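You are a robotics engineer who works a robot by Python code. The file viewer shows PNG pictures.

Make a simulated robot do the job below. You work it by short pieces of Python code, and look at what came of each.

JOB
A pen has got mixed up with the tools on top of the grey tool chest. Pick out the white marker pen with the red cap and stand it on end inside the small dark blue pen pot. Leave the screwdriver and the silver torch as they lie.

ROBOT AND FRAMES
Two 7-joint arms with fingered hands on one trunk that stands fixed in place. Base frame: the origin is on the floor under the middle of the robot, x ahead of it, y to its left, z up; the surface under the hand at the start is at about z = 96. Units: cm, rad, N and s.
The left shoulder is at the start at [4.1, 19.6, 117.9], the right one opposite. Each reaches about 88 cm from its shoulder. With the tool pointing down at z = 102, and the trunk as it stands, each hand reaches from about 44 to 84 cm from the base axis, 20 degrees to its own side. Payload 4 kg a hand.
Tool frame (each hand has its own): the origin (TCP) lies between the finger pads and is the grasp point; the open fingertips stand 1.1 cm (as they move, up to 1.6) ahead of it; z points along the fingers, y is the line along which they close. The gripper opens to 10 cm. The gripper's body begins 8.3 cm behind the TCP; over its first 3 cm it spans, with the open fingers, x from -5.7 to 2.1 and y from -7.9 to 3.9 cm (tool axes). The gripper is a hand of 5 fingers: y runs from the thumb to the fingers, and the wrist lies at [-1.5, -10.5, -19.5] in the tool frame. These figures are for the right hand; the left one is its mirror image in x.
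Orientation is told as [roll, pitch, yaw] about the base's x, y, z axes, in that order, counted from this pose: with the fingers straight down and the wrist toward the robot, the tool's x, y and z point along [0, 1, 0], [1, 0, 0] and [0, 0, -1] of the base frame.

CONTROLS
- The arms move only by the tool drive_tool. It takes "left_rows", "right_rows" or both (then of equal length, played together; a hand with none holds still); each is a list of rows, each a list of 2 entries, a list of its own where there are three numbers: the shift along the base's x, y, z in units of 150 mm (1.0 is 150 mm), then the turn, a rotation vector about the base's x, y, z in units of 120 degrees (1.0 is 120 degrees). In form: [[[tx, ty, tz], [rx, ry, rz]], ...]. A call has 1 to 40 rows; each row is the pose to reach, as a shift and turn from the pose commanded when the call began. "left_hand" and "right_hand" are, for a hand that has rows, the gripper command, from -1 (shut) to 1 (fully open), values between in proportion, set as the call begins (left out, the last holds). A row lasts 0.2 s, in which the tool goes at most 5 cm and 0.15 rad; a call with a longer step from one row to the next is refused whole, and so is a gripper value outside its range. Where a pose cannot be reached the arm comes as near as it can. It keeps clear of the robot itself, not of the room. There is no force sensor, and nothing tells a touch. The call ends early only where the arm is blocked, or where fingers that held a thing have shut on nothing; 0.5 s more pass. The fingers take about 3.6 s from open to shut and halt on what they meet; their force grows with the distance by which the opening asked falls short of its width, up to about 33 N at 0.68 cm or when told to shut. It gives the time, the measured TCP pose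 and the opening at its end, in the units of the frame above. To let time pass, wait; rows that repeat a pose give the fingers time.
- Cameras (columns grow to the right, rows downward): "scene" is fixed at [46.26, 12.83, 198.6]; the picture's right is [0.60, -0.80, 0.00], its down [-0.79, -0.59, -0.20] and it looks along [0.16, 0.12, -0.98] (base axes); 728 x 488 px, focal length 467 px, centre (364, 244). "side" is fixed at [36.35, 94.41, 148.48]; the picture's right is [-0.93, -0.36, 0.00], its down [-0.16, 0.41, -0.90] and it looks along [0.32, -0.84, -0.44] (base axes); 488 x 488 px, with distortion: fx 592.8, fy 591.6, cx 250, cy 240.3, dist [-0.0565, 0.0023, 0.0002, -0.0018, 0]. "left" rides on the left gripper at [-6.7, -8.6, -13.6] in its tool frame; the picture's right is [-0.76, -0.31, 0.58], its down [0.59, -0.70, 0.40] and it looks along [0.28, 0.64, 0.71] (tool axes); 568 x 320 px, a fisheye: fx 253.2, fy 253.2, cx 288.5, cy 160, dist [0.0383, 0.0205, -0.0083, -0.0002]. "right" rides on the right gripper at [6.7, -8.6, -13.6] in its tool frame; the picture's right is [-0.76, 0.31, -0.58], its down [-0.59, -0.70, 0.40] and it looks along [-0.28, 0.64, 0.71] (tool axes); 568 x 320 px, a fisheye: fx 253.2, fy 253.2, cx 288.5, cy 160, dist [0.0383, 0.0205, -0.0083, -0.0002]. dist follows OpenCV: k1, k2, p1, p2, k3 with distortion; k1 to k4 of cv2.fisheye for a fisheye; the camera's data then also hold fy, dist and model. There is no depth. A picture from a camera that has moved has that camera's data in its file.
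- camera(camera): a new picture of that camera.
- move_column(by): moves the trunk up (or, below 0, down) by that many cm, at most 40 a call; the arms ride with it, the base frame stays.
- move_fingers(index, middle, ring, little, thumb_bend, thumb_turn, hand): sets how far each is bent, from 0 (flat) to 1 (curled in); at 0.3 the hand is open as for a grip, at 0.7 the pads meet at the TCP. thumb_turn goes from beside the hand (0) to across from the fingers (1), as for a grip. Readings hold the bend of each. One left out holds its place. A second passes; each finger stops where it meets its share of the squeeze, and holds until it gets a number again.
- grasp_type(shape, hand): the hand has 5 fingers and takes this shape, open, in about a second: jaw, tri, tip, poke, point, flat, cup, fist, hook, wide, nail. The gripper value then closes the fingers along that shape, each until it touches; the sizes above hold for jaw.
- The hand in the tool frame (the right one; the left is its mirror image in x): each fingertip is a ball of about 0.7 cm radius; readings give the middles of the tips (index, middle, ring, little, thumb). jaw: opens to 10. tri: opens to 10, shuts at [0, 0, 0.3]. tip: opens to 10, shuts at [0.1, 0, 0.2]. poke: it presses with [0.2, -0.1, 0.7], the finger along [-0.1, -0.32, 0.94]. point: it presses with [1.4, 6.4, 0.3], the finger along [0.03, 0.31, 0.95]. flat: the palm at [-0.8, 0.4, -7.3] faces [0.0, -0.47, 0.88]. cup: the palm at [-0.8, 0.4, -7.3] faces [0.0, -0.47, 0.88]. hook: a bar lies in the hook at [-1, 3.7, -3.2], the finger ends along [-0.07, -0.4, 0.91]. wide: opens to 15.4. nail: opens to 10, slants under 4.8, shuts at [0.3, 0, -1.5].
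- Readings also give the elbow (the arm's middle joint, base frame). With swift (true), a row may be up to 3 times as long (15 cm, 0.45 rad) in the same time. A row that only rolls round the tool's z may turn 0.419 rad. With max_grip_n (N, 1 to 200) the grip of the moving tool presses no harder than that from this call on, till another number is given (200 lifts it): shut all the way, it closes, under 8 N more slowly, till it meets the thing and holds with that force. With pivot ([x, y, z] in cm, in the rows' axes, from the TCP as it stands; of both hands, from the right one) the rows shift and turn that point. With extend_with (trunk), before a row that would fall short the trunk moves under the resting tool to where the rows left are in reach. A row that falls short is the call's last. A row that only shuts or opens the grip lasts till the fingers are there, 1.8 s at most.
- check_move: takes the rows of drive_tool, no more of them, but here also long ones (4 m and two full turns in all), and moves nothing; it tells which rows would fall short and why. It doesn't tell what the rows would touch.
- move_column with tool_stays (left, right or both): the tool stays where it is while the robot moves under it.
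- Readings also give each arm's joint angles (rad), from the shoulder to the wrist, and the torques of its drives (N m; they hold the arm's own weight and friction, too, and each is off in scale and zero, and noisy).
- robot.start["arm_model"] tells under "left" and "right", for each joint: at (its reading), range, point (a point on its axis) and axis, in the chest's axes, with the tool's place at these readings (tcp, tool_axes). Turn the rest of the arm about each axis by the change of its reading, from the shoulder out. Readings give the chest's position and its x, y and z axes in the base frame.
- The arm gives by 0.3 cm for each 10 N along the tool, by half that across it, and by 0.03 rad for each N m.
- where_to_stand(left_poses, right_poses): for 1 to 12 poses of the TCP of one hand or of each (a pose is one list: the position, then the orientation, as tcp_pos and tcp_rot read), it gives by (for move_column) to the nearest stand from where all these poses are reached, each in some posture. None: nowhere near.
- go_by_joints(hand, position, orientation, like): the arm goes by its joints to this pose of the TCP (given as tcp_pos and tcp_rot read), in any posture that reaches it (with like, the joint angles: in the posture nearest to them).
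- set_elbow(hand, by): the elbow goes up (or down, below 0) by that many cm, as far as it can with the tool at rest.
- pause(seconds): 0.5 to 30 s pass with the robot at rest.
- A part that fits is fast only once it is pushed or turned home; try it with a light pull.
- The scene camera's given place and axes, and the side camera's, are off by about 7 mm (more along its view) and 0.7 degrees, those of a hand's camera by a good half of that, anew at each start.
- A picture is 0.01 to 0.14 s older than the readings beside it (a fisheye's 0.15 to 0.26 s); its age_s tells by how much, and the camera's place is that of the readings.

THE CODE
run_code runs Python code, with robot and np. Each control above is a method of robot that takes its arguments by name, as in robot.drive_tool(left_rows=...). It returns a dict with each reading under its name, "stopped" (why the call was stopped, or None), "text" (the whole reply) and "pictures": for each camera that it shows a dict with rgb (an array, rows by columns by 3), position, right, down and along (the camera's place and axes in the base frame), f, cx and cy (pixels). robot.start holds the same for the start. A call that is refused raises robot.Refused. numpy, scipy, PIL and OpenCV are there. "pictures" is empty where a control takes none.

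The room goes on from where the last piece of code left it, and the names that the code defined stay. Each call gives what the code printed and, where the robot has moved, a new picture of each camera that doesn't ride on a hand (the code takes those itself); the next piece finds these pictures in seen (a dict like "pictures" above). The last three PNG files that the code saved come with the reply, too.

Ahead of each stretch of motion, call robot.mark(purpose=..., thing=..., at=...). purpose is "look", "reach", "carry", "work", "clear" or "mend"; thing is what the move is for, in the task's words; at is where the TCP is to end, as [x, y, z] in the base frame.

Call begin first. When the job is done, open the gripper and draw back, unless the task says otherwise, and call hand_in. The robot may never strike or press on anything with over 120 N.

Request:
begin()

```text
The code runs in /workdir/runs/start0.
time_s: 0.0
left_tcp_pos: [39.57, 38.71, 130.15]
left_tcp_rot: [0.0, 0.001, -0.002]
left_finger_gap: 9.97
left_shape: jaw
left_bend: [0.3, 0.3, 0.3, 0.3, 0.3, 0.98]
left_fingertips: [[-0.57, 5.49, 0.07], [1.11, 5.68, 0.42], [2.82, 5.79, -0.03], [4.27, 5.29, -2.14], [0.02, -5.79, 0.34]]
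left_joint angles: [0.302, 2.009, 0.419, 1.824, 1.951, -1.443, 0.407]
left_joint torques: [6.58, 14.5, 5.33, -4.53, -0.33, 0.79, -0.12]
left_elbow: [3.16, 50.22, 133.82]
right_tcp_pos: [62.39, 2.47, 126.53]
right_tcp_rot: [-0.001, 0.0, 0.0]
right_finger_gap: 9.99
right_shape: jaw
right_bend: [0.3, 0.3, 0.3, 0.3, 0.3, 0.98]
right_fingertips: [[0.62, 5.48, 0.01], [-1.08, 5.66, 0.45], [-2.78, 5.76, 0.05], [-4.24, 5.34, -2.07], [-0.01, -5.75, 0.27]]
right_joint angles: [1.752, -0.005, -0.733, 1.126, 0.663, -1.939, 0.707]
right_joint torques: [20.94, 0.58, 4.85, 2.73, -0.5, 0.77, 0.23]
right_elbow: [37.83, -17.47, 124.05]
trunk travel left (down, up): [-37.8, 36.9]
chest position: [2.1, 0.05, 118.07]
chest axes: [[0.9975, 0.0, -0.0701], [0.0, 1.0, -0.0002], [0.0701, 0.0002, 0.9975]]
at 0 s; pictures: scene, side
```

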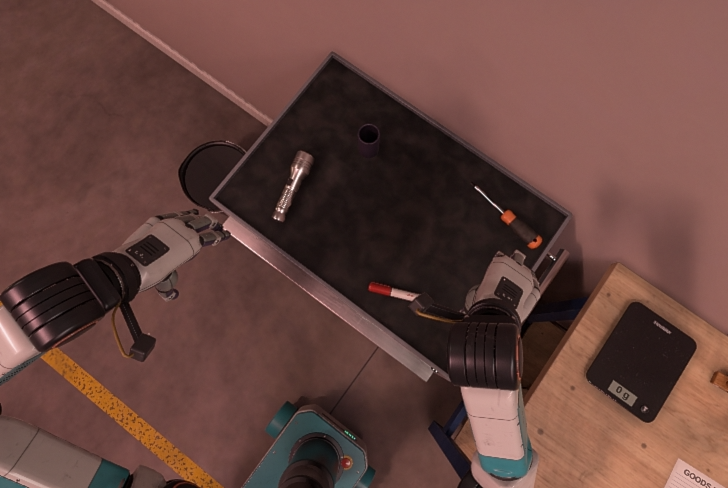

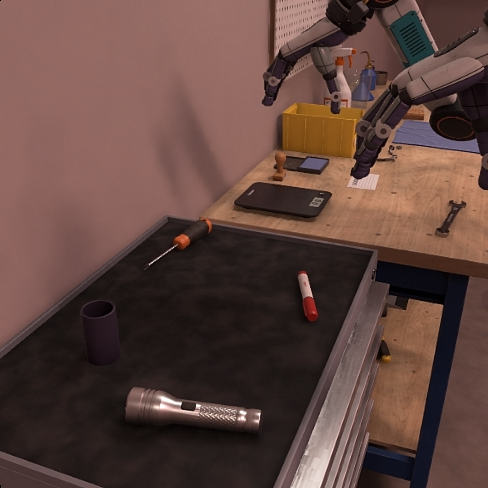

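```python
import numpy as np, cv2, json
from PIL import Image
print(robot.start.keys())
print(robot.start['arm_model'])
P={}
for c in ['scene','side','left','right']:
    r=robot.camera(camera=c)
    p=r['pictures'][c]; P[c]=p
    print(c,{k:v for k,v in p.items() if k!='rgb'})
def save(p,name,box=None,s=2,g=1.0):
    im=p['rgb']
    if box: im=im[box[1]:box[3],box[0]:box[2]]
    im=(255*(im/255.)**g).astype(np.uint8)
    im=cv2.resize(im,None,fx=s,fy=s,interpolation=cv2.INTER_CUBIC)
    Image.fromarray(im).save(name)
save(P['left'],'l.png',g=.7);save(P['right'],'r.png',g=.7);save(P['scene'],'s.png',(180,30,600,400),3,.7)
```

```text
dict_keys(['stopped', 'text', 'time_s', 'left_tcp_pos', 'left_tcp_rot', 'left_finger_gap', 'left_shape', 'left_bend', 'left_fingertips', 'left_joint angles', 'left_joint torques', 'left_elbow', 'right_tcp_pos', 'right_tcp_rot', 'right_finger_gap', 'right_shape', 'right_bend', 'right_fingertips', 'right_joint angles', 'right_joint torques', 'right_elbow', 'trunk travel left (down, up)', 'chest position', 'chest axes', 'pictures', 'arm_model'])
{'left': {'at': [0.30177, 2.00835, 0.41836, 1.82369, 1.95145, -1.44374, 0.40701], 'range': [[-1.15192, 2.96706], [-0.40143, 2.56563], [-2.56563, 2.56563], [0.03491, 2.51327], [-2.86234, 2.86234], [-2.00713, 2.00713], [-3.00197, 3.00197]], 'point': [[1.95, 12.5, 0.03], [1.95, 19.6, 0.03], [0.65, 28.93, 4.2], [-0.06, 50.16, 15.81], [7.96, 48.71, 22.57], [24.55, 40.23, 33.39], [28.16, 40.23, 29.24]], 'axis': [[0.0, -1.0, -0.0002], [0.9547, 0.0, 0.2977], [0.1261, -0.9057, -0.4046], [0.6342, 0.3873, -0.6692], [-0.7701, 0.3934, -0.5022], [-0.2995, -0.918, -0.2599], [-0.6562, 0.0004, 0.7545]], 'slides': [False, False, False, False, False, False, False], 'tcp': [36.41, 38.73, 14.68], 'tool_axes': [[0.0009, 1.0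, 0.0002], [0.9975, -0.0009, 0.07], [0.07, 0.0001, -0.9975]]}, 'right': {'at': [1.75301, -0.00524, -0.73321, 1.12591, 0.6641, -1.93941, 0.70738], 'range': [[-1.15192, 2.96706], [-0.40143, 2.56563], [-2.56563, 2.56563], [0.03491, 2.51327], [-2.86234, 2.86234], [-2.00713, 2.00713], [-3.00197, 3.00197]], 'point': [[1.95, -12.54, 0.03], [1.95, -19.64, 0.02], [12.08, -19.58, 1.89], [35.28, -17.42, 8.48], [41.19, -12.14, 15.5], [47.61, 0.92, 31.38], [51.22, 0.92, 27.23]], 'axis': [[0.0, -1.0, -0.0002], [0.1816, 0.0002, -0.9834], [0.9834, 0.0052, 0.1816], [-0.1177, -0.7431, 0.6587], [0.2983, 0.6062, 0.7372], [0.491, -0.7598, 0.4261], [0.6559, 0.0006, -0.7548]], 'slides': [False, False, False, False, False, False, False], 'tcp': [59.46, 2.43, 12.66], 'tool_axes': [[-0.0007, 1.0, 0.0002], [0.9976, 0.0007, 0.0696], [0.0696, 0.0003, -0.9976]]}}
scene {'position': array([ 46.26,  12.83, 198.6 ]), 'right': array([ 0.5972, -0.8021,  0.    ]), 'down': array([-0.7864, -0.5855, -0.1966]), 'along': array([ 0.1577,  0.1174, -0.9805]), 'f': 466.7, 'cx': 364.0, 'cy': 244.0, 'age_s': 0.035}
side {'position': array([ 36.35,  94.41, 148.48]), 'right': array([-0.9337, -0.3579,  0.    ]), 'down': array([-0.1566,  0.4086, -0.8992]), 'along': array([ 0.3218, -0.8396, -0.4376]), 'f': 592.8, 'cx': 250.0, 'cy': 240.3, 'fy': 591.6, 'dist': array([-0.0565,  0.0023,  0.0002, -0.0018,  0.    ]), 'model': 'radial', 'age_s': 0.039}
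left {'position': array([ 31.04,  32.22, 143.76]), 'right': array([-0.3082, -0.7562, -0.5772]), 'down': array([-0.7028,  0.5899, -0.3977]), 'along': array([ 0.6412,  0.2831, -0.7132]), 'f': 253.2, 'cx': 288.5, 'cy': 160.0, 'fy': 253.2, 'dist': array([ 0.0383,  0.0205, -0.0083, -0.0002]), 'model': 'fisheye', 'age_s': 0.207}
right {'position': array([ 53.88,   9.12, 140.23]), 'right': array([ 0.3074, -0.7568,  0.5767]), 'down': array([-0.7031, -0.5891, -0.3982]), 'along': array([ 0.6412, -0.2832, -0.7133]), 'f': 253.2, 'cx': 288.5, 'cy': 160.0, 'fy': 253.2, 'dist': array([ 0.0383,  0.0205, -0.0083, -0.0002]), 'model': 'fisheye', 'age_s': 0.22}
at 0 s; pictures: l.png, r.png, s.png
```

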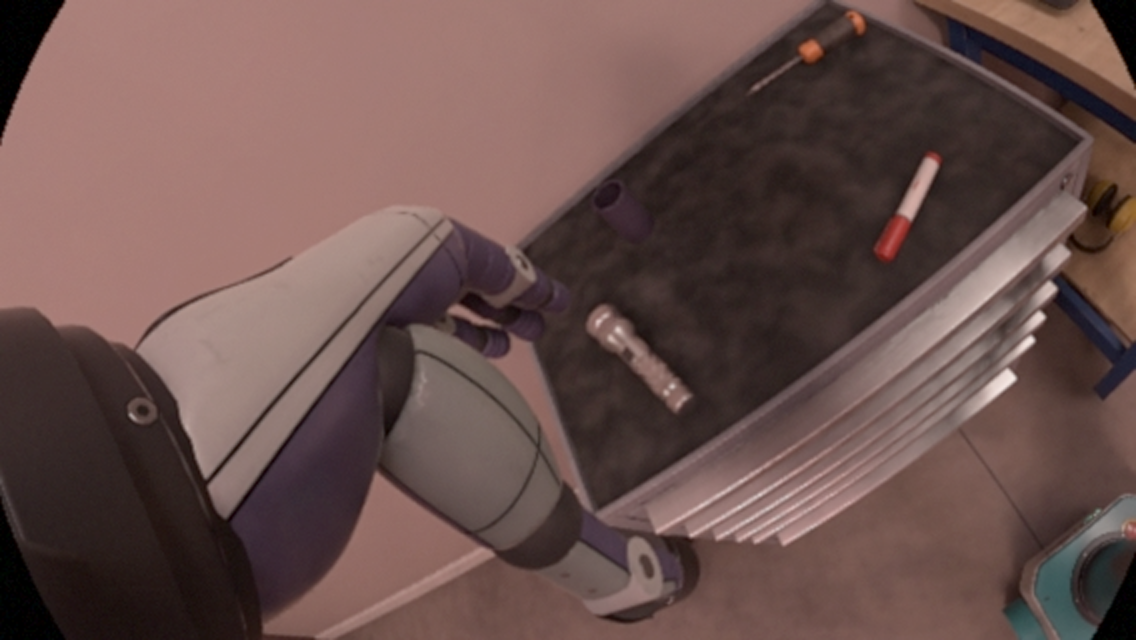

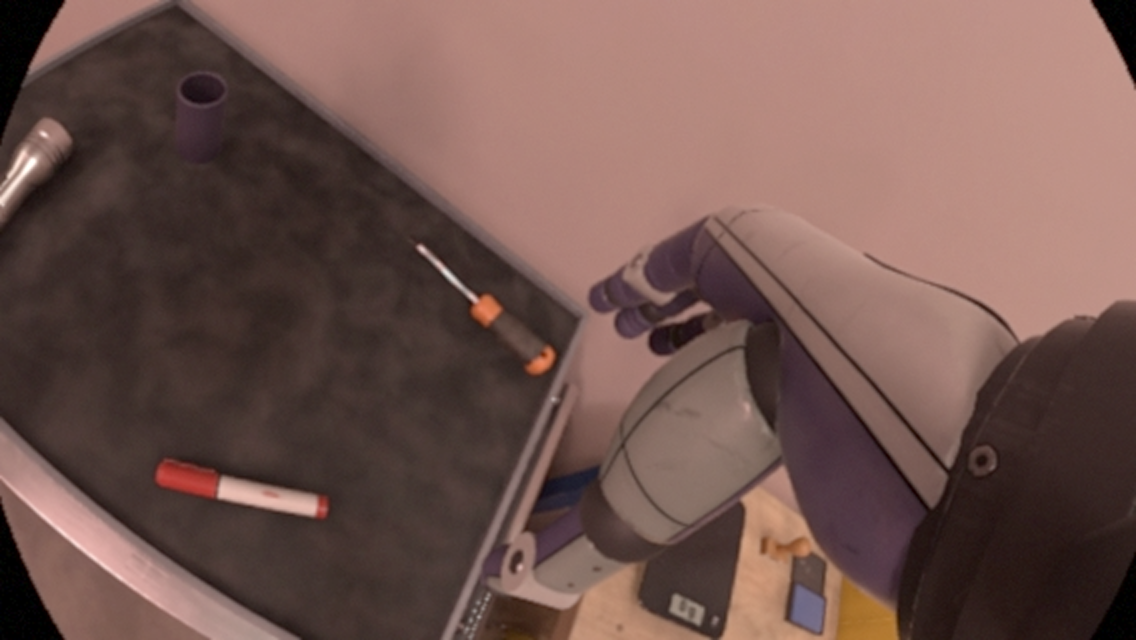

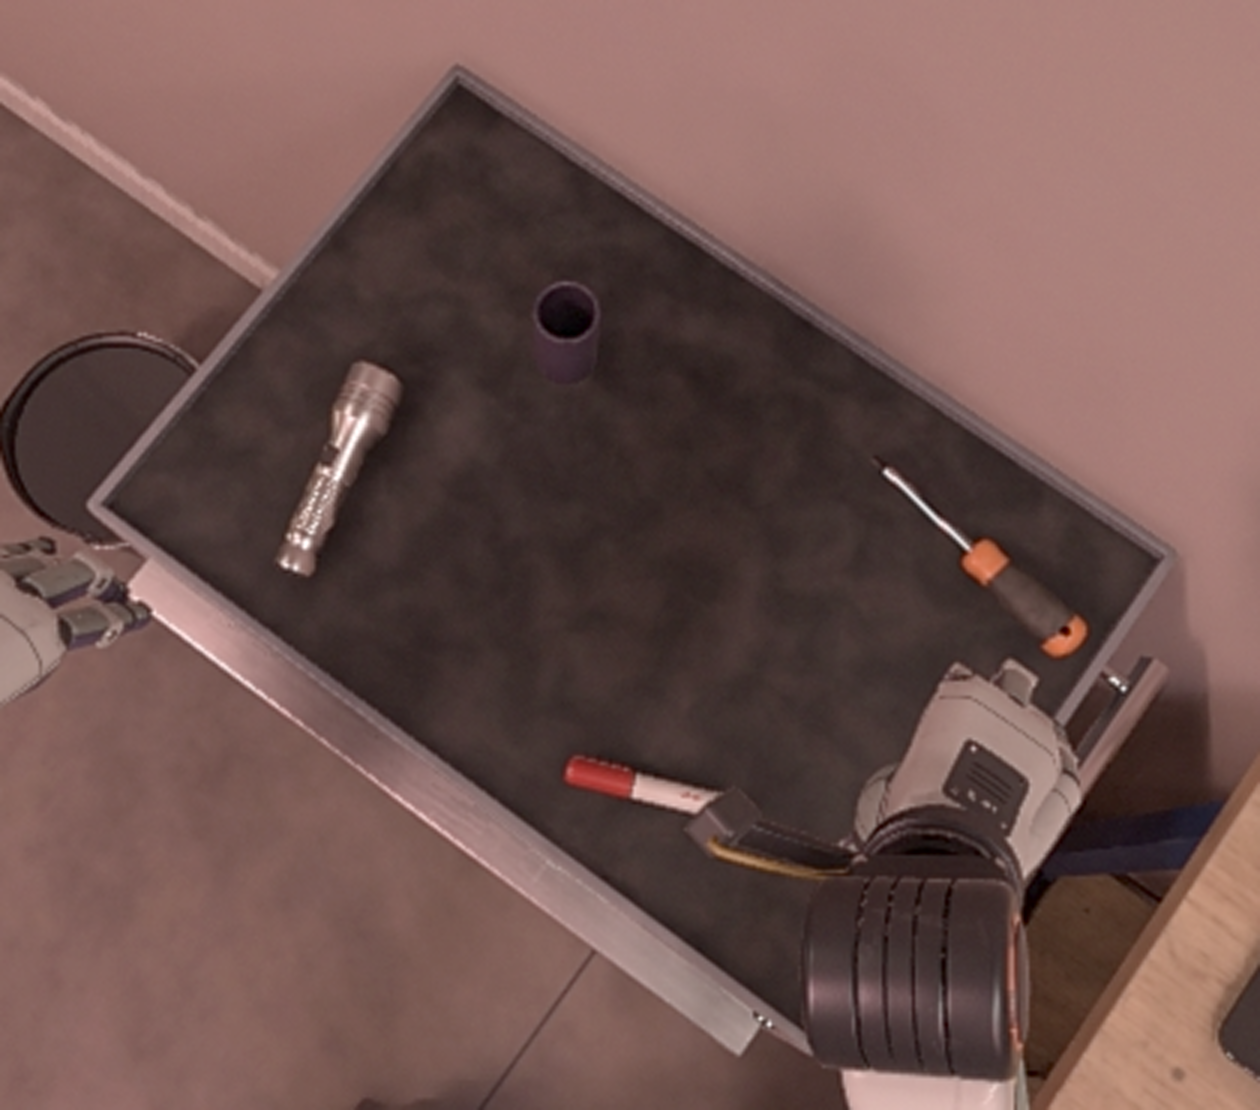

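```python
def ray(p,u,v):
    K=np.array([[p['f'],0,p['cx']],[0,p.get('fy',p['f']),p['cy']],[0,0,1.]])
    pt=np.array([[[u,v]]],float)
    m=p.get('model')
    if m=='fisheye': x,y=cv2.fisheye.undistortPoints(pt,K,np.array(p['dist'],float))[0,0]
    elif m: x,y=cv2.undistortPoints(pt,K,np.array(p['dist'],float))[0,0]
    else: x,y=(u-p['cx'])/p['f'],(v-p['cy'])/p['f']
    d=x*p['right']+y*p['down']+p['along']
    return np.array(p['position'],float),d/np.linalg.norm(d)
def proj(p,X):
    X=np.atleast_2d(np.array(X,float))-p['position']
    c=np.stack([X@p['right'],X@p['down'],X@p['along']],1)
    K=np.array([[p['f'],0,p['cx']],[0,p.get('fy',p['f']),p['cy']],[0,0,1.]])
    m=p.get('model')
    if m=='fisheye': o=cv2.fisheye.projectPoints(c[None],np.zeros(3),np.zeros(3),K,np.array(p['dist'],float))[0][0]
    else: o=cv2.projectPoints(c,np.zeros(3),np.zeros(3),K,np.array(p['dist'],float) if m else None)[0][:,0]
    return o
def tri(rs):
    A=np.zeros((3,3));b=np.zeros(3)
    for o,d in rs:
        M=np.eye(3)-np.outer(d,d);A+=M;b+=M@o
    X=np.linalg.solve(A,b)
    return X,[round(float(np.linalg.norm(np.cross(X-o,d))),2) for o,d in rs]
def onz(p,u,v,z):
    o,d=ray(p,u,v);return o+d*(z-o[2])/d[2]
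def crop(p,cx,cy,h=30,s=8,g=.6,marks=None):
    x0,y0=int(cx-h),int(cy-h)
    im=cv2.copyMakeBorder(p['rgb'],200,200,200,200,cv2.BORDER_CONSTANT)[y0+200:y0+200+2*h,x0+200:x0+200+2*h]
    im=(255*(im/255.)**g).astype(np.uint8)
    im=cv2.resize(im,None,fx=s,fy=s,interpolation=cv2.INTER_CUBIC)
    for x in range((x0//10+1)*10,x0+2*h,10):
        X=int((x-x0+.5)*s);cv2.line(im,(X,0),(X,8),(255,255,0),1);cv2.putText(im,str(x),(X-12,20),0,.38,(255,255,0),1)
        for y in range((y0//10+1)*10,y0+2*h,10):
            cv2.circle(im,(X,int((y-y0+.5)*s)),1,(255,255,0),-1)
    for y in range((y0//10+1)*10,y0+2*h,10):
        Y=int((y-y0+.5)*s);cv2.line(im,(0,Y),(8,Y),(255,255,0),1);cv2.putText(im,str(y),(10,Y+4),0,.38,(255,255,0),1)
    if marks is not None:
        for u,v in marks: cv2.circle(im,(int((u-x0+.5)*s),int((v-y0+.5)*s)),1,(0,255,0),-1)
    return im
Image.fromarray(np.vstack([np.hstack([crop(P['scene'],369,140,25,10,.5),crop(P['side'],101,332,50,5,.5)]),np.hstack([crop(P['left'],311,105,25,10,.5),crop(P['right'],100,58,25,10,.5)])])).save('a.png')
Image.fromarray(np.vstack([np.hstack([crop(P['scene'],395,292,50,6),crop(P['side'],308,296,50,6)]),np.hstack([crop(P['left'],454,103,50,6),crop(P['right'],121,245,50,6)])])).save('b.png')
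save(P['side'],'c.png',None,2,.7)
```

```text
at 0 s; pictures: a.png, b.png, c.png
```

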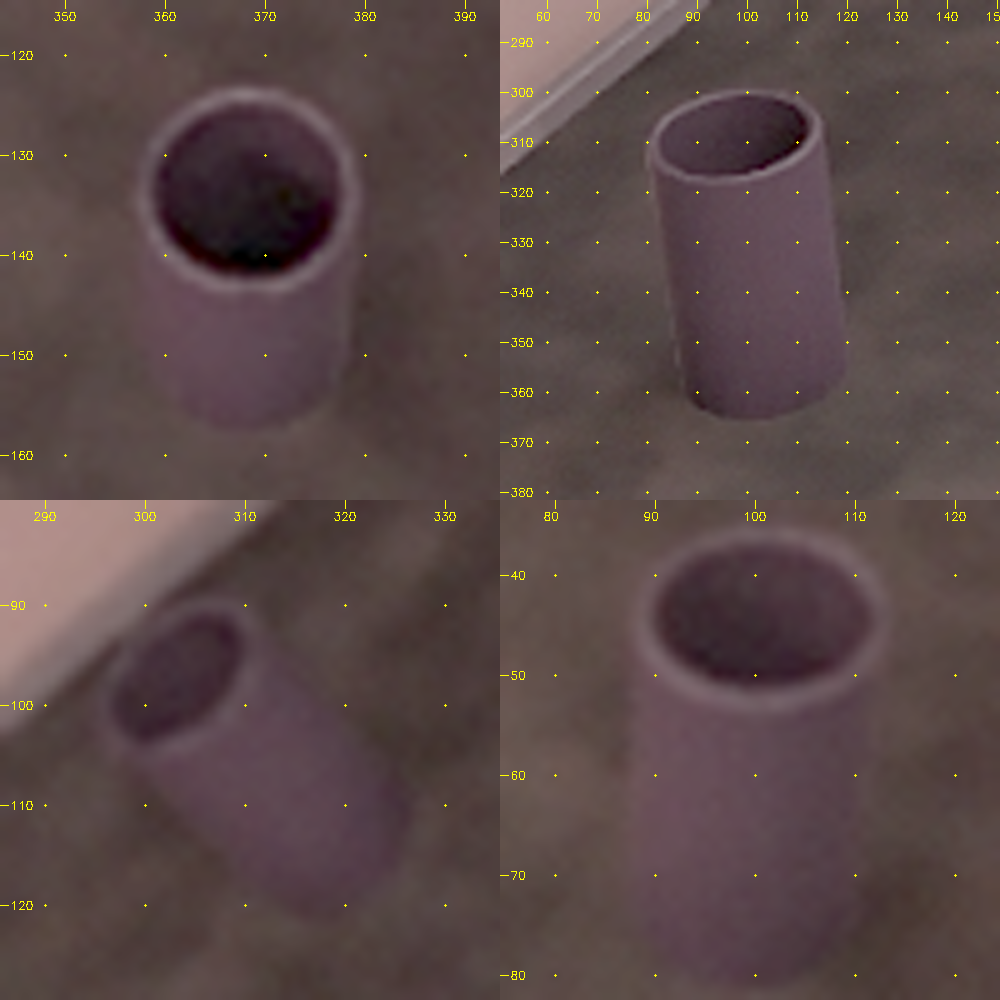

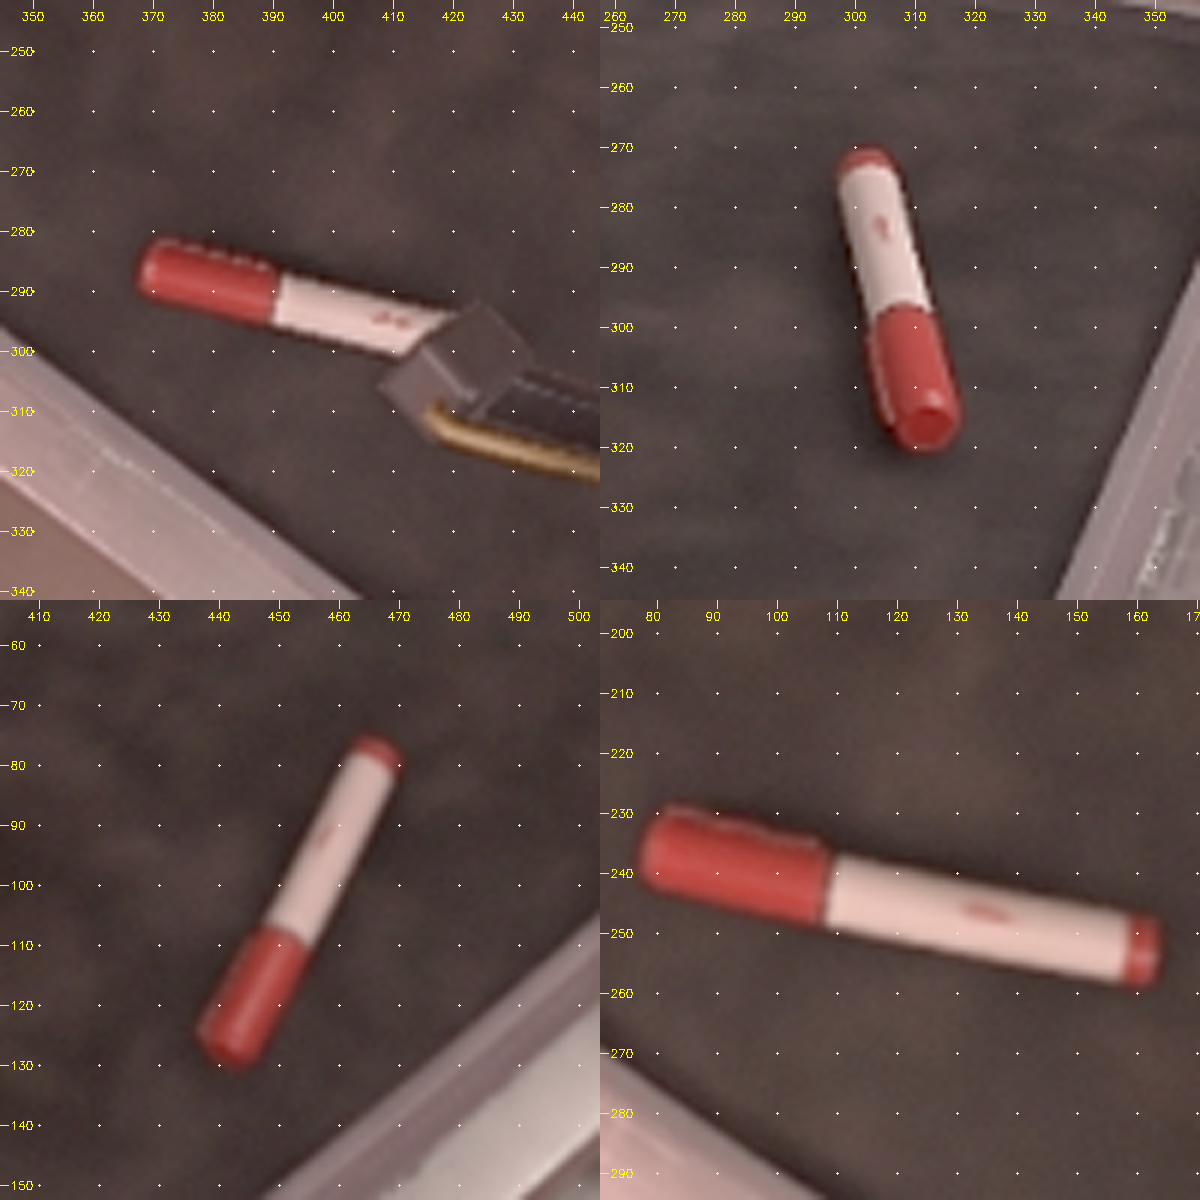

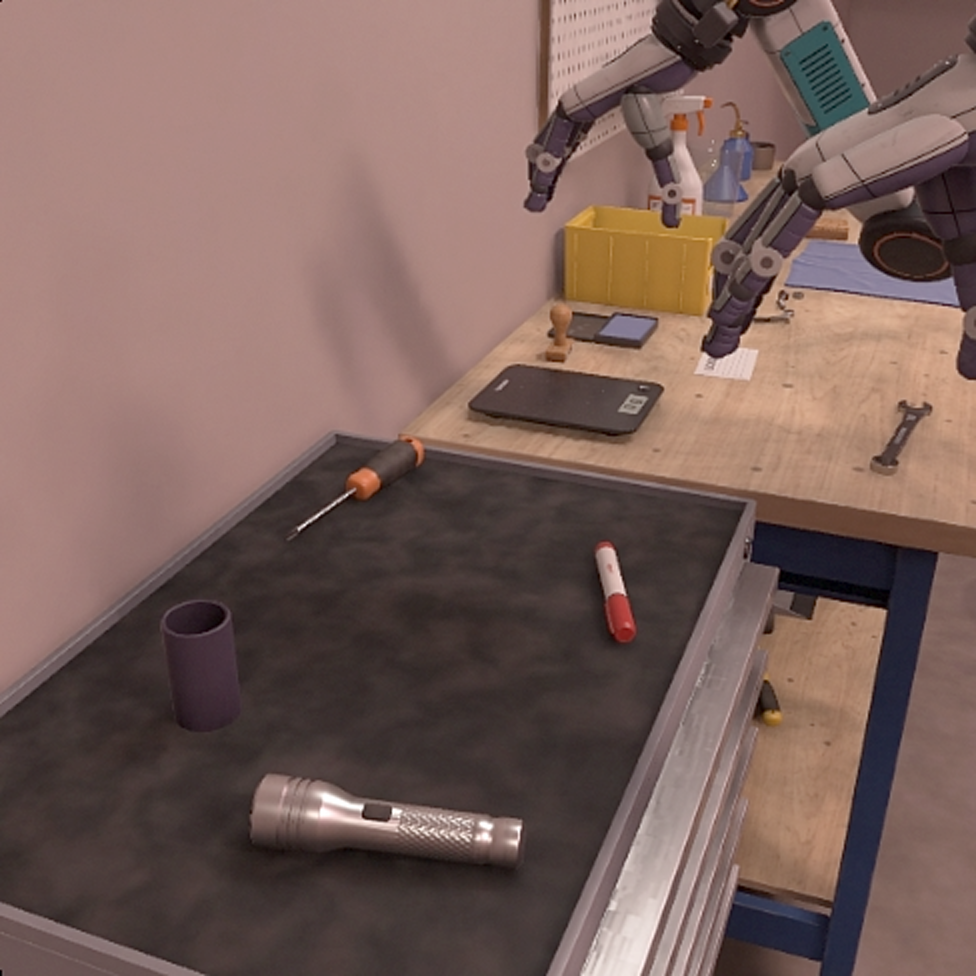

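```python
from scipy.spatial.transform import Rotation as Rot
R0=np.array([[0,1,0],[1,0,0],[0,0,-1.]]).T
def Rof(rpy): return Rot.from_euler('xyz',rpy).as_matrix()@R0
def rpyof(R): return Rot.from_matrix(R@R0.T).as_euler('xyz')
def tips(r,h): return np.array(r[h+'_tcp_pos'])+np.array(r[h+'_fingertips'])@Rof(r[h+'_tcp_rot']).T
S=robot.start
T=np.vstack([tips(S,'left'),tips(S,'right')])
rows=[[('scene',572,214),('side',167,216),('left',413,2),('right',293,156)],
[('scene',332,52),('right',89,3),('side',376,250),('left',545,69)],
[('scene',209,198),('left',299,256),('scene',508,217),('side',181,241)],
[('left',405,25),('right',243,155),('scene',290,181),('side',188,405)]]
Image.fromarray(np.vstack([np.hstack([crop(P[c],u,v,15,10) for c,u,v in r]) for r in rows])).save('a.png')
Image.fromarray(np.vstack([np.hstack([crop(P['side'],300,90,50,6,marks=proj(P['side'],T)),crop(P['side'],420,160,75,4,marks=proj(P['side'],T))]),np.hstack([crop(P['scene'],195,255,50,6,marks=proj(P['scene'],T)),crop(P['right'],290,220,100,3,marks=proj(P['right'],T))])])).save('b.png')
obs={'rim':dict(scene=(368.3,133.4),side=(97.8,308.7),left=(303.3,97.0),right=(100.7,43.9)),
'base':dict(scene=(368,147.8),side=(103.2,356.5),left=(318.5,113.5),right=(99.3,72.5)),
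'cap':dict(scene=(368,286.2),side=(312.3,316.3),left=(441.5,127),right=(78,236)),
'mid':dict(scene=(390.5,291.2),right=(108.7,242.8),left=(451.2,109.5),side=(307.7,300.5)),
'tail':dict(side=(302,274.3),left=(466.5,78),right=(163.5,253))}
for k,o in obs.items(): print(k,tri([ray(P[c],u+.5,v+.5) for c,(u,v) in o.items()]))
```

```text
rim (array([ 81.10586493,  37.4171308 , 103.71214929]), [0.76, 0.53, 0.55, 0.42])
base (array([81.23241123, 37.48061661, 95.60288603]), [0.73, 0.48, 0.48, 0.48])
cap (array([55.08861092, 18.09273851, 97.03893233]), [0.65, 0.14, 0.34, 0.33])
mid (array([57.08915594, 13.62106535, 96.79334727]), [0.65, 0.34, 0.44, 0.23])
tail (array([60.41392305,  5.31013498, 96.73375415]), [0.23, 0.32, 0.16])
at 0 s; pictures: a.png, b.png
```

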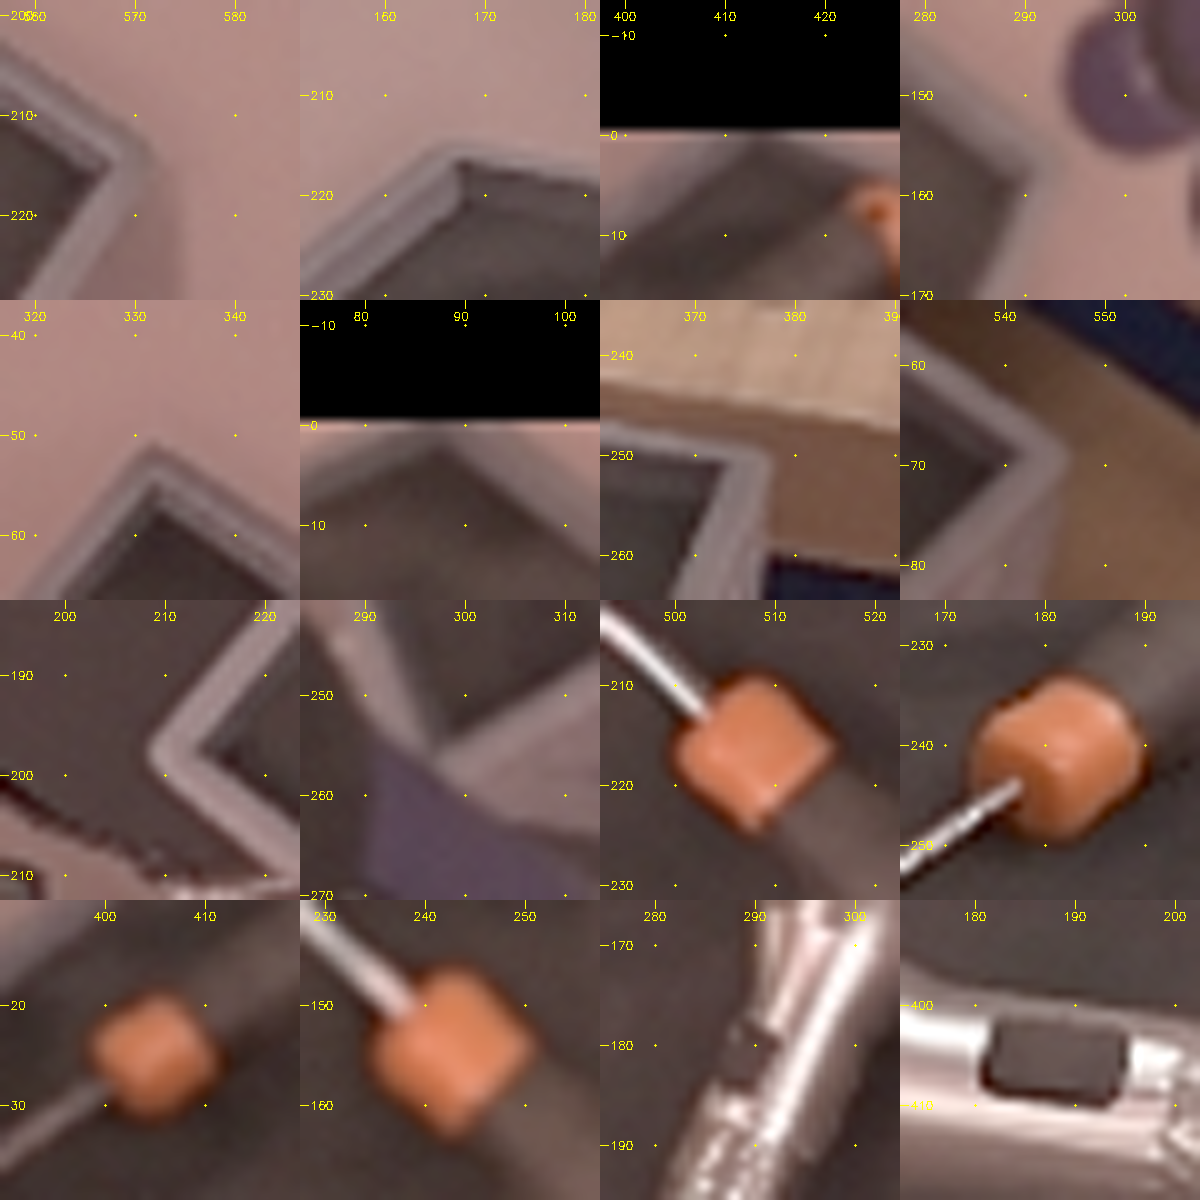

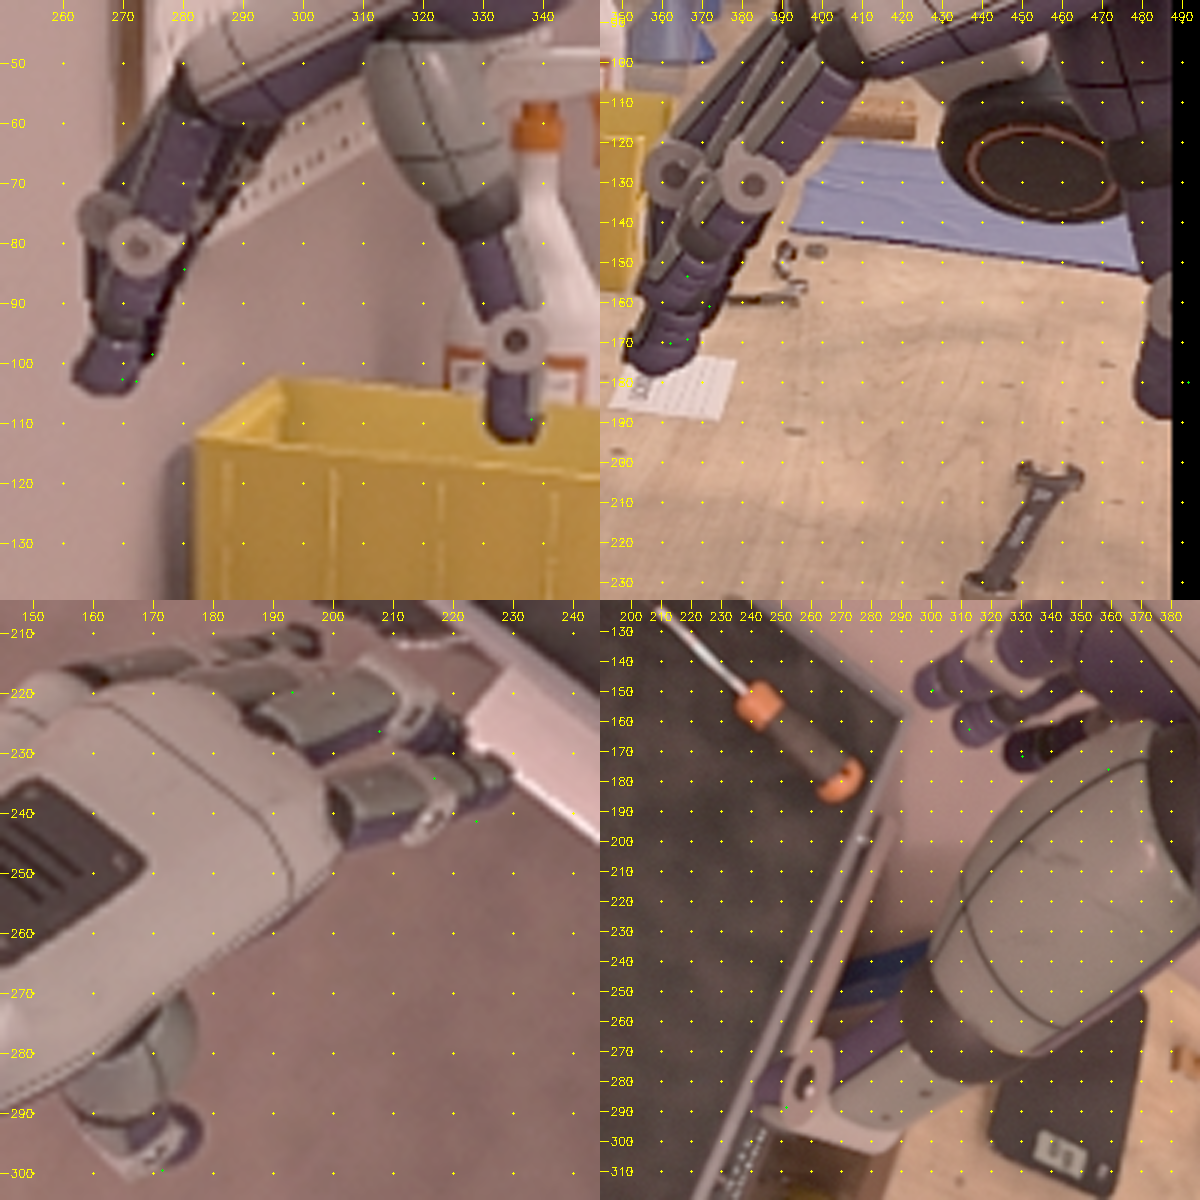

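```python
from scipy.optimize import least_squares
obs.update({'c1':dict(scene=(572,214.3),side=(166.3,214.8),right=(294,157)),
'c2':dict(side=(377.5,250),left=(546.7,69)),
'c3':dict(scene=(208,198),left=(296.5,258)),
'or':dict(scene=(507.7,216.3),side=(181.3,241.3),left=(404.8,25),right=(242.7,154.3)),
'btn':dict(scene=(289.3,180.7),side=(188.2,405))})
known=[('side',T[9],(334.7,109),1.),('side',T[5],(268,101),2.),('scene',T[0],(226,234.5),1.5),('scene',T[4],(174,292.5),1.5),
('right',T[5],(301,148.5),1.5),('right',T[6],(314,161),1.5),('right',T[7],(330,170.5),1.5),
('left',T[0],(277.5,148),2),('left',T[1],(264.5,162),2),('left',T[2],(247.5,171.5),2)]
print(proj(P['left'],T[:5]),proj(P['right'],T[5:]))
cams=['scene','side','left','right']
def adj(p,d):
    q=dict(p);M=np.stack([p['right'],p['down'],p['along']],1)
    q['position']=p['position']+M@d[:3];M2=M@Rot.from_rotvec(d[3:]).as_matrix()
    q['right'],q['down'],q['along']=M2.T;q['cx']=p['cx']-.5;q['cy']=p['cy']-.5;return q
names=list(obs)
X0=np.array([tri([ray(P[c],u+.5,v+.5) for c,(u,v) in obs[k].items()])[0] for k in names])
def res(x):
    D=x[:24].reshape(4,6);X=x[24:].reshape(-1,3);Q={c:adj(P[c],D[i]) for i,c in enumerate(cams)};r=[]
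    for i,c in enumerate(cams):
        s=1 if i<2 else .55
        r+=list(D[i,:3]/(np.array([.45,.45,.7])*s))+list(D[i,3:]/(.008*s))
    for k,Xk in zip(names,X):
        for c,uv in obs[k].items(): r+=list((proj(Q[c],Xk)[0]-uv)/(1. if k in('base','mid','tail') else .6))
    for c,Xk,uv,s in known: r+=list((proj(Q[c],Xk)[0]-uv)/s)
    g=dict(zip(names,X))
    r+=[(g['c1'][2]-g['c2'][2])/.1,(g['c1'][2]-g['c3'][2])/.1,(g['cap'][2]-g['tail'][2]-.1)/.1]+list((g['rim'][:2]-g['base'][:2])/.05)
    return np.array(r)
sol=least_squares(res,np.r_[np.zeros(24),X0.ravel()])
D=dict(zip(cams,sol.x[:24].reshape(4,6)));G=dict(zip(names,sol.x[24:].reshape(-1,3)))
sd=np.sqrt(np.diag(np.linalg.inv(sol.jac.T@sol.jac)))[24:].reshape(-1,3)
np.set_printoptions(precision=3,suppress=True,linewidth=160)
print(sol.cost);print(D)
for k,s in zip(names,sd):print(k,G[k],s)
Q={c:adj(P[c],D[c]) for c in cams}
print('torch',onz(Q['scene'],305,154,98),onz(Q['scene'],278,220,97.5))
print('pot od',np.linalg.norm(onz(Q['scene'],357.3,133.4,G['rim'][2])-onz(Q['scene'],379.4,133.4,G['rim'][2])),'id',np.linalg.norm(onz(Q['scene'],358.8,133.4,G['rim'][2])-onz(Q['scene'],377.7,133.4,G['rim'][2])))
def ang(p,a,b,X): 
    o,d1=ray(p,*a);_,d2=ray(p,*b);return np.arccos(d1@d2)*np.linalg.norm(X-o)
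print('pen d',ang(Q['side'],(299.3,287),(310.2,285),(G['mid']+G['tail'])/2),ang(Q['right'],(136,242.3),(134,254),(G['mid']+G['tail'])/2),'cap',ang(Q['side'],(304,312),(316.7,309.5),G['cap']))
```

```text
[[277.48175411 148.55796486]
 [264.55176789 160.83679308]
 [246.42384178 169.57250785]
 [217.57674636 174.56646728]
 [327.48833509 288.10644244]] [[300.33268736 149.80664222]
 [312.68546146 162.66107221]
 [330.22977768 171.56224717]
 [359.16383038 175.92521548]
 [251.51459254 288.75514606]]
13.974831731971708
{'scene': array([-0.5  ,  0.272,  0.242, -0.01 ,  0.003, -0.001]), 'side': array([-0.079, -0.033, -0.698, -0.003,  0.005, -0.005]), 'left': array([-0.059, -0.034, -0.459,  0.001,  0.001,  0.005]), 'right': array([-0.081,  0.132, -0.369,  0.003, -0.002, -0.004])}
rim [ 80.524  37.288 103.738] [0.231 0.14  0.248]
base [80.537 37.299 95.606] [0.235 0.145 0.314]
cap [54.535 17.924 96.903] [0.137 0.128 0.263]
mid [56.53  13.446 96.707] [0.163 0.162 0.31 ]
tail [59.999  5.296 96.784] [0.182 0.195 0.273]
c1 [94.808 -9.121 96.799] [0.34  0.264 0.324]
c2 [48.938 -9.164 96.798] [0.173 0.395 0.33 ]
c3 [48.999 58.56  96.808] [0.185 0.251 0.336]
or [85.537  2.239 97.262] [0.273 0.194 0.307]
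btn [62.582 45.747 99.238] [0.179 0.177 0.295]
torch [69.956 47.252 98.   ] [54.301 42.69  97.5  ]
pot od 4.773734576380322 id 4.082509117350776
pen d 1.903302380645975 1.8870540382201337 cap 2.0429885357475475
at 0 s; pictures: none, as the robot has not moved
```

```python
ax=G['cap']-G['tail'];ax[2]=0;ax/=np.linalg.norm(ax);print(ax,np.degrees(np.arctan2(-ax[0],ax[1])))
def Rpick(a,ax):
    dn=np.array([0,0,-1.]);x=np.cos(a)*ax-np.sin(a)*dn;z=np.sin(a)*ax+np.cos(a)*dn
    return np.stack([x,np.cross(z,x),z],1)
def Rplace(a,psi):
    ax=np.array([0,0,-1.]);dn=np.array([np.cos(psi),np.sin(psi),0]);x=np.cos(a)*ax-np.sin(a)*dn;z=np.sin(a)*ax+np.cos(a)*dn
    return np.stack([x,np.cross(z,x),z],1)
def rowsof(p0,Ra,poses):
    return [[((np.array(p)-p0)/15).tolist(),(Rot.from_matrix(R@Ra.T).as_rotvec()/np.radians(120)).tolist()] for p,R in poses]
cp=np.array(S['left_tcp_pos']);cR=Rof(S['left_tcp_rot'])
g=G['tail']+ax*2.6+[0,0,.4]
for a in (10,20):
  for psi in (-15,-30,-45):
    Rg=Rpick(np.radians(a),ax);Rp=Rplace(np.radians(a),np.radians(psi))
    poses=[(g+[0,0,8],Rg),(g,Rg),(g+[0,0,8],Rg),(G['rim']+[0,0,14],Rp),(G['rim']+[0,0,4],Rp)]
    r=robot.check_move(left_rows=rowsof(cp,cR,poses));print(a,psi,r['text'])
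print(r.keys())
```

```text
[-0.397  0.918  0.   ] 23.399329342464636
10 -15 left hand would fall short: row 1, 2, 3, 4, 5 (row 1: joint 1, 2 at its end (1 is at the shoulder); short by 6.3 cm and 0.07 rad; another posture of the arm reaches the last pose; with extend_with the robot looks for a place from which the rows are in reach)
left fingertips at the last pose, as now bent (base frame): [[81.9, 42.6, 108.3], [82.1, 42.8, 106.6], [81.5, 43.1, 105.0], [79.1, 43.2, 103.9], [79.2, 31.6, 107.7]]
10 -30 left hand would fall short: row 1, 2, 3, 4, 5 (row 1: joint 1, 2 at its end (1 is at the shoulder); short by 6.3 cm and 0.07 rad; another posture of the arm reaches the last pose; with extend_with the robot looks for a place from which the rows are in reach)
left fingertips at the last pose, as now bent (base frame): [[83.3, 42.0, 108.3], [83.5, 42.2, 106.6], [82.9, 42.6, 105.0], [80.6, 43.3, 103.9], [77.8, 32.2, 107.7]]
10 -45 left hand would fall short: row 1, 2, 3, 4 (row 1: joint 1, 2 at its end (1 is at the shoulder); short by 6.3 cm and 0.07 rad; another posture of the arm reaches the last pose; with extend_with the robot looks for a place from which the rows are in reach)
left fingertips at the last pose, as now bent (base frame): [[84.4, 41.1, 108.3], [84.6, 41.2, 106.6], [84.2, 41.8, 105.0], [82.2, 43.1, 103.9], [76.5, 33.0, 107.7]]
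20 -15 left hand would fall short: row 1, 2, 3, 4, 5 (row 1: joint 1, 2 at its end (1 is at the shoulder); short by 9.3 cm and 0.105 rad; another posture of the arm reaches the last pose; with extend_with the robot looks for a place from which the rows are in reach)
left fingertips at the last pose, as now bent (base frame): [[82.0, 42.6, 108.3], [81.9, 42.8, 106.6], [81.0, 43.2, 105.1], [78.5, 43.3, 104.4], [79.2, 31.7, 107.6]]
20 -30 left hand would fall short: row 1, 2, 3, 4, 5 (row 1: joint 1, 2 at its end (1 is at the shoulder); short by 9.3 cm and 0.105 rad; another posture of the arm reaches the last pose; with extend_with the robot looks for a place from which the rows are in reach)
left fingertips at the last pose, as now bent (base frame): [[83.4, 42.0, 108.3], [83.3, 42.3, 106.6], [82.5, 42.8, 105.1], [80.1, 43.6, 104.4], [77.8, 32.2, 107.6]]
20 -45 left hand would fall short: row 1, 2, 3, 4, 5 (row 1: joint 1, 2 at its end (1 is at the shoulder); short by 9.3 cm and 0.105 rad; another posture of the arm reaches the last pose; with extend_with the robot looks for a place from which the rows are in reach)
left fingertips at the last pose, as now bent (base frame): [[84.5, 41.1, 108.3], [84.5, 41.4, 106.6], [83.8, 42.1, 105.1], [81.7, 43.5, 104.4], [76.5, 33.0, 107.6]]
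dict_keys(['stopped', 'text', 'left hand would fall short', 'left fingertips at the last pose, as now bent (base frame)', 'pictures'])
at 0 s; pictures: scene, side
```

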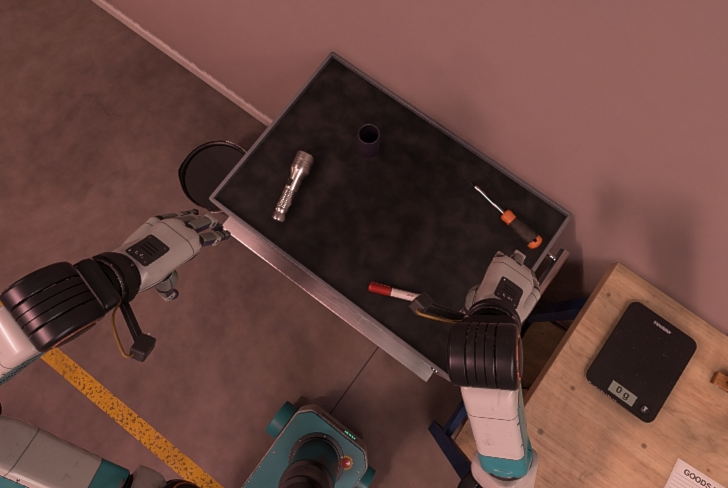

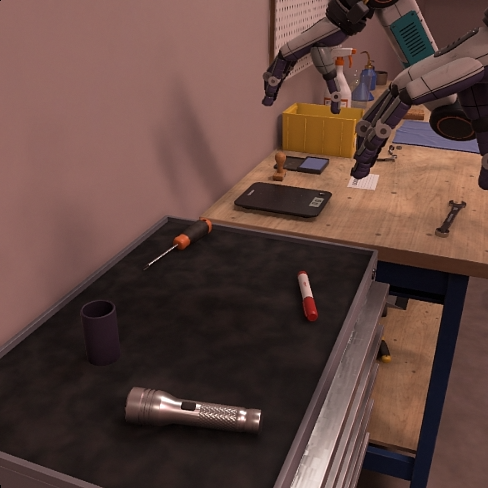

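```python
AM=S['arm_model']
def fk(h,q,st=S):
    m=AM[h];R=np.eye(3);t=np.zeros(3);pts=[]
    for i in range(7):
        p=np.array(m['point'][i]);a=np.array(m['axis'][i]);a=a/np.linalg.norm(a)
        pts.append(R@p+t)
        Ri=Rot.from_rotvec(a*(q[i]-m['at'][i])).as_matrix()
        t=t+R@(p-Ri@p);R=R@Ri
    C=np.array(st['chest axes']).T;c=np.array(st['chest position'])
    return c+C@(R@m['tcp']+t),C@R@np.array(m['tool_axes']).T,c+np.array(pts)@C.T
print(fk('left',S['left_joint angles']));print(fk('right',S['right_joint angles']))
def ik(h,p,R,q0,w=.02,ez=None,st=S):
    rg=np.array(AM[h]['range'])
    def f(q):
        a,b,pts=fk(h,q,st)
        return np.r_[a-p,20*Rot.from_matrix(b@R.T).as_rotvec(),w*(q-q0),[] if ez is None else [.2*(pts[3,2]-ez)]]
    s=least_squares(f,np.clip(q0,rg[:,0]+.01,rg[:,1]-.01),bounds=(rg[:,0],rg[:,1]))
    return s.x,np.linalg.norm(s.fun[:6])
for a in (0,15):
  Rg=Rpick(np.radians(a),ax)
  for ez in (105,110,115,120,125,130):
    for dz in (8,0):
        q,e=ik('left',g+[0,0,dz],Rg,np.array([1.4,.3,-1.3,1.5,1.5,-1.2,0]),ez=ez);pts=fk('left',q)[2];print(a,ez,dz,q,round(e,2),pts[3],pts[5])
for psi in (-10,-25,-40):
  for ez in (100,105,110,115):
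    q,e=ik('left',G['rim']+[0,0,4],Rplace(np.radians(15),np.radians(psi)),np.array([1.4,.5,-1.3,1.,1.5,-.6,0]),ez=ez);pts=fk('left',q)[2];print(psi,ez,q,round(e,2),pts[3],pts[5])
```

```text
(array([ 39.454,  38.766, 130.198]), array([[ 0.001,  1.   ,  0.001],
       [ 1.   , -0.001,  0.001],
       [ 0.001,  0.001, -1.   ]]), array([[  4.047,  12.55 , 117.961],
       [  4.047,  19.65 , 117.959],
       [  3.04 ,  28.978, 122.214],
       [  3.139,  50.202, 133.855],
       [ 11.608,  48.745, 140.041],
       [ 28.906,  40.253, 149.677],
       [ 32.223,  40.256, 145.29 ]]))
(array([ 62.33 ,   2.458, 126.487]), array([[-0.,  1., -0.],
       [ 1.,  0., -0.],
       [-0., -0., -1.]]), array([[  4.047, -12.49 , 117.966],
       [  4.047, -19.59 , 117.957],
       [ 14.283, -19.532, 119.102],
       [ 37.893, -17.377, 124.025],
       [ 44.287, -12.098, 130.608],
       [ 51.821,   0.96 , 145.991],
       [ 55.131,   0.957, 141.599]]))
0 105 8 [ 1.288  0.356 -0.905  1.736  0.554 -2.007  1.225] 0.36 [ 35.668  29.363 108.33 ] [ 48.652   5.186 124.46 ]
0 105 0 [ 1.183  0.398 -1.007  1.748  0.502 -1.888  1.302] 0.0 [ 34.035  30.592 105.   ] [ 48.715   4.874 116.677]
0 110 8 [ 1.344  0.38  -0.977  1.728  0.624 -1.991  1.282] 0.0 [ 35.912  30.053 110.   ] [ 48.715   4.874 124.677]
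0 110 0 [ 1.357  0.474 -1.241  1.748  0.69  -1.783  1.463] 0.0 [ 34.896  32.762 110.   ] [ 48.715   4.874 116.677]
0 115 8 [ 1.514  0.461 -1.21   1.728  0.825 -1.866  1.432] 0.0 [ 35.928  32.372 115.   ] [ 48.715   4.874 124.677]
0 115 0 [ 1.537  0.509 -1.475  1.748  0.843 -1.661  1.59 ] 0.0 [ 35.356  33.719 115.   ] [ 48.715   4.875 116.677]
0 120 8 [ 1.693  0.5   -1.445  1.728  0.988 -1.728  1.543] 0.0 [ 35.54   33.472 120.   ] [ 48.715   4.875 124.677]
0 120 0 [ 1.718  0.505 -1.708  1.748  0.976 -1.527  1.695] 0.0 [ 35.47   33.629 120.   ] [ 48.715   4.875 116.677]
0 125 8 [ 1.876  0.502 -1.683  1.728  1.13  -1.577  1.628] 0.0 [ 34.797  33.501 125.   ] [ 48.715   4.875 124.677]
0 125 0 [ 1.897  0.464 -1.941  1.748  1.1   -1.376  1.784] 0.0 [ 35.235  32.485 124.999] [ 48.715   4.875 116.677]
0 130 8 [ 2.059  0.463 -1.923  1.728  1.266 -1.41   1.693] 0.0 [ 33.691  32.429 129.999] [ 48.715   4.875 124.677]
0 130 0 [ 2.068  0.381 -2.173  1.748  1.225 -1.201  1.863] 0.0 [ 34.59   30.099 129.999] [ 48.715   4.875 116.677]
15 105 8 [ 1.525  0.34  -1.235  1.589  0.743 -2.007  1.253] 0.87 [ 37.254  28.373 115.105] [ 50.678   0.938 124.072]
15 105 0 [ 1.289  0.304 -1.141  1.594  0.497 -2.007  1.202] 0.29 [ 36.001  27.285 107.588] [ 50.718   0.433 116.287]
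15 110 8 [ 1.551  0.338 -1.267  1.581  0.774 -2.007  1.274] 0.49 [ 37.338  28.28  115.9  ] [ 50.712   0.617 124.218]
15 110 0 [ 1.372  0.327 -1.252  1.589  0.61  -1.974  1.284] 0.0 [ 36.523  27.95  110.   ] [ 50.739   0.197 116.399]
15 115 8 [ 1.576  0.335 -1.297  1.574  0.801 -2.007  1.292] 0.13 [ 37.404  28.168 116.636] [ 50.733   0.31  124.352]
15 115 0 [ 1.543  0.361 -1.485  1.589  0.821 -1.858  1.427] 0.0 [ 37.096  28.923 115.   ] [ 50.739   0.197 116.399]
15 120 8 [ 1.691  0.353 -1.453  1.571  0.942 -1.923  1.375] 0.0 [ 37.232  28.684 120.   ] [ 50.739   0.197 124.399]
15 120 0 [ 1.715  0.356 -1.716  1.589  1.003 -1.721  1.535] 0.0 [ 37.204  28.783 120.   ] [ 50.739   0.197 116.399]
15 125 8 [ 1.865  0.353 -1.689  1.571  1.131 -1.772  1.467] 0.0 [ 36.541  28.681 125.   ] [ 50.739   0.197 124.399]
15 125 0 [ 1.885  0.313 -1.949  1.589  1.172 -1.562  1.619] 0.0 [ 36.843  27.515 125.   ] [ 50.739   0.198 116.399]
15 130 8 [ 2.039  0.313 -1.93   1.571  1.309 -1.6    1.531] 0.0 [ 35.359  27.499 130.   ] [ 50.739   0.197 124.399]
15 130 0 [ 2.054  0.224 -2.19   1.589  1.348 -1.373  1.68 ] 0.0 [ 35.904  24.861 129.999] [ 50.739   0.198 116.399]
-10 100 [ 0.939  0.405 -0.275  1.249  2.862  0.896 -1.008] 0.03 [30.275 32.4   99.616] [ 59.793  30.233 111.33 ]
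-10 105 [ 0.96   0.444 -0.361  1.238  2.862  0.911 -0.921] 0.4 [ 30.28   33.426 100.382] [ 60.022  29.888 111.16 ]
-10 110 [ 0.984  0.483 -0.452  1.228  2.862  0.924 -0.832] 0.78 [ 30.284  34.416 101.211] [ 60.221  29.567 110.882]
-10 115 [ 1.012  0.522 -0.548  1.218  2.862  0.934 -0.739] 1.17 [ 30.28   35.374 102.099] [ 60.377  29.295 110.494]
-25 100 [ 0.99   0.681 -0.705  1.214  2.862  0.585 -0.53 ] 3.84 [ 27.642  39.735 102.9  ] [ 58.751  34.096 106.606]
-25 105 [ 1.307  0.854 -1.338  1.192  2.862  0.526 -0.025] 3.46 [ 27.687  43.581 110.515] [ 58.486  36.461 106.772]
-25 110 [ 1.6    0.866 -1.834  1.18   2.862  0.501  0.31 ] 3.05 [ 28.464  43.892 116.186] [ 58.48   37.615 107.65 ]
-25 115 [ 1.853  0.79  -2.289  1.176  2.862  0.49   0.635] 2.58 [ 29.668  42.42  121.44 ] [ 58.563  38.196 108.77 ]
-40 100 [ 0.968  0.31   0.221  1.093  0.602 -0.775  0.879] 0.0 [ 31.314  30.739 100.058] [ 59.037  41.576 111.338]
-40 105 [ 1.047  0.714 -0.556  1.092  0.846 -0.47   1.451] 0.0 [ 27.853  40.917 105.   ] [ 59.04   41.578 111.339]
-40 110 [ 1.249  0.854 -1.048  1.092  0.831 -0.307  1.832] 0.0 [ 27.313  43.781 109.998] [ 59.04   41.578 111.339]
-40 115 [ 1.513  0.9   -1.557  1.092  0.532 -0.183  2.445] 0.0 [ 27.568  44.649 114.994] [ 59.04   41.579 111.338]
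at 0 s; pictures: none, as the robot has not moved
```

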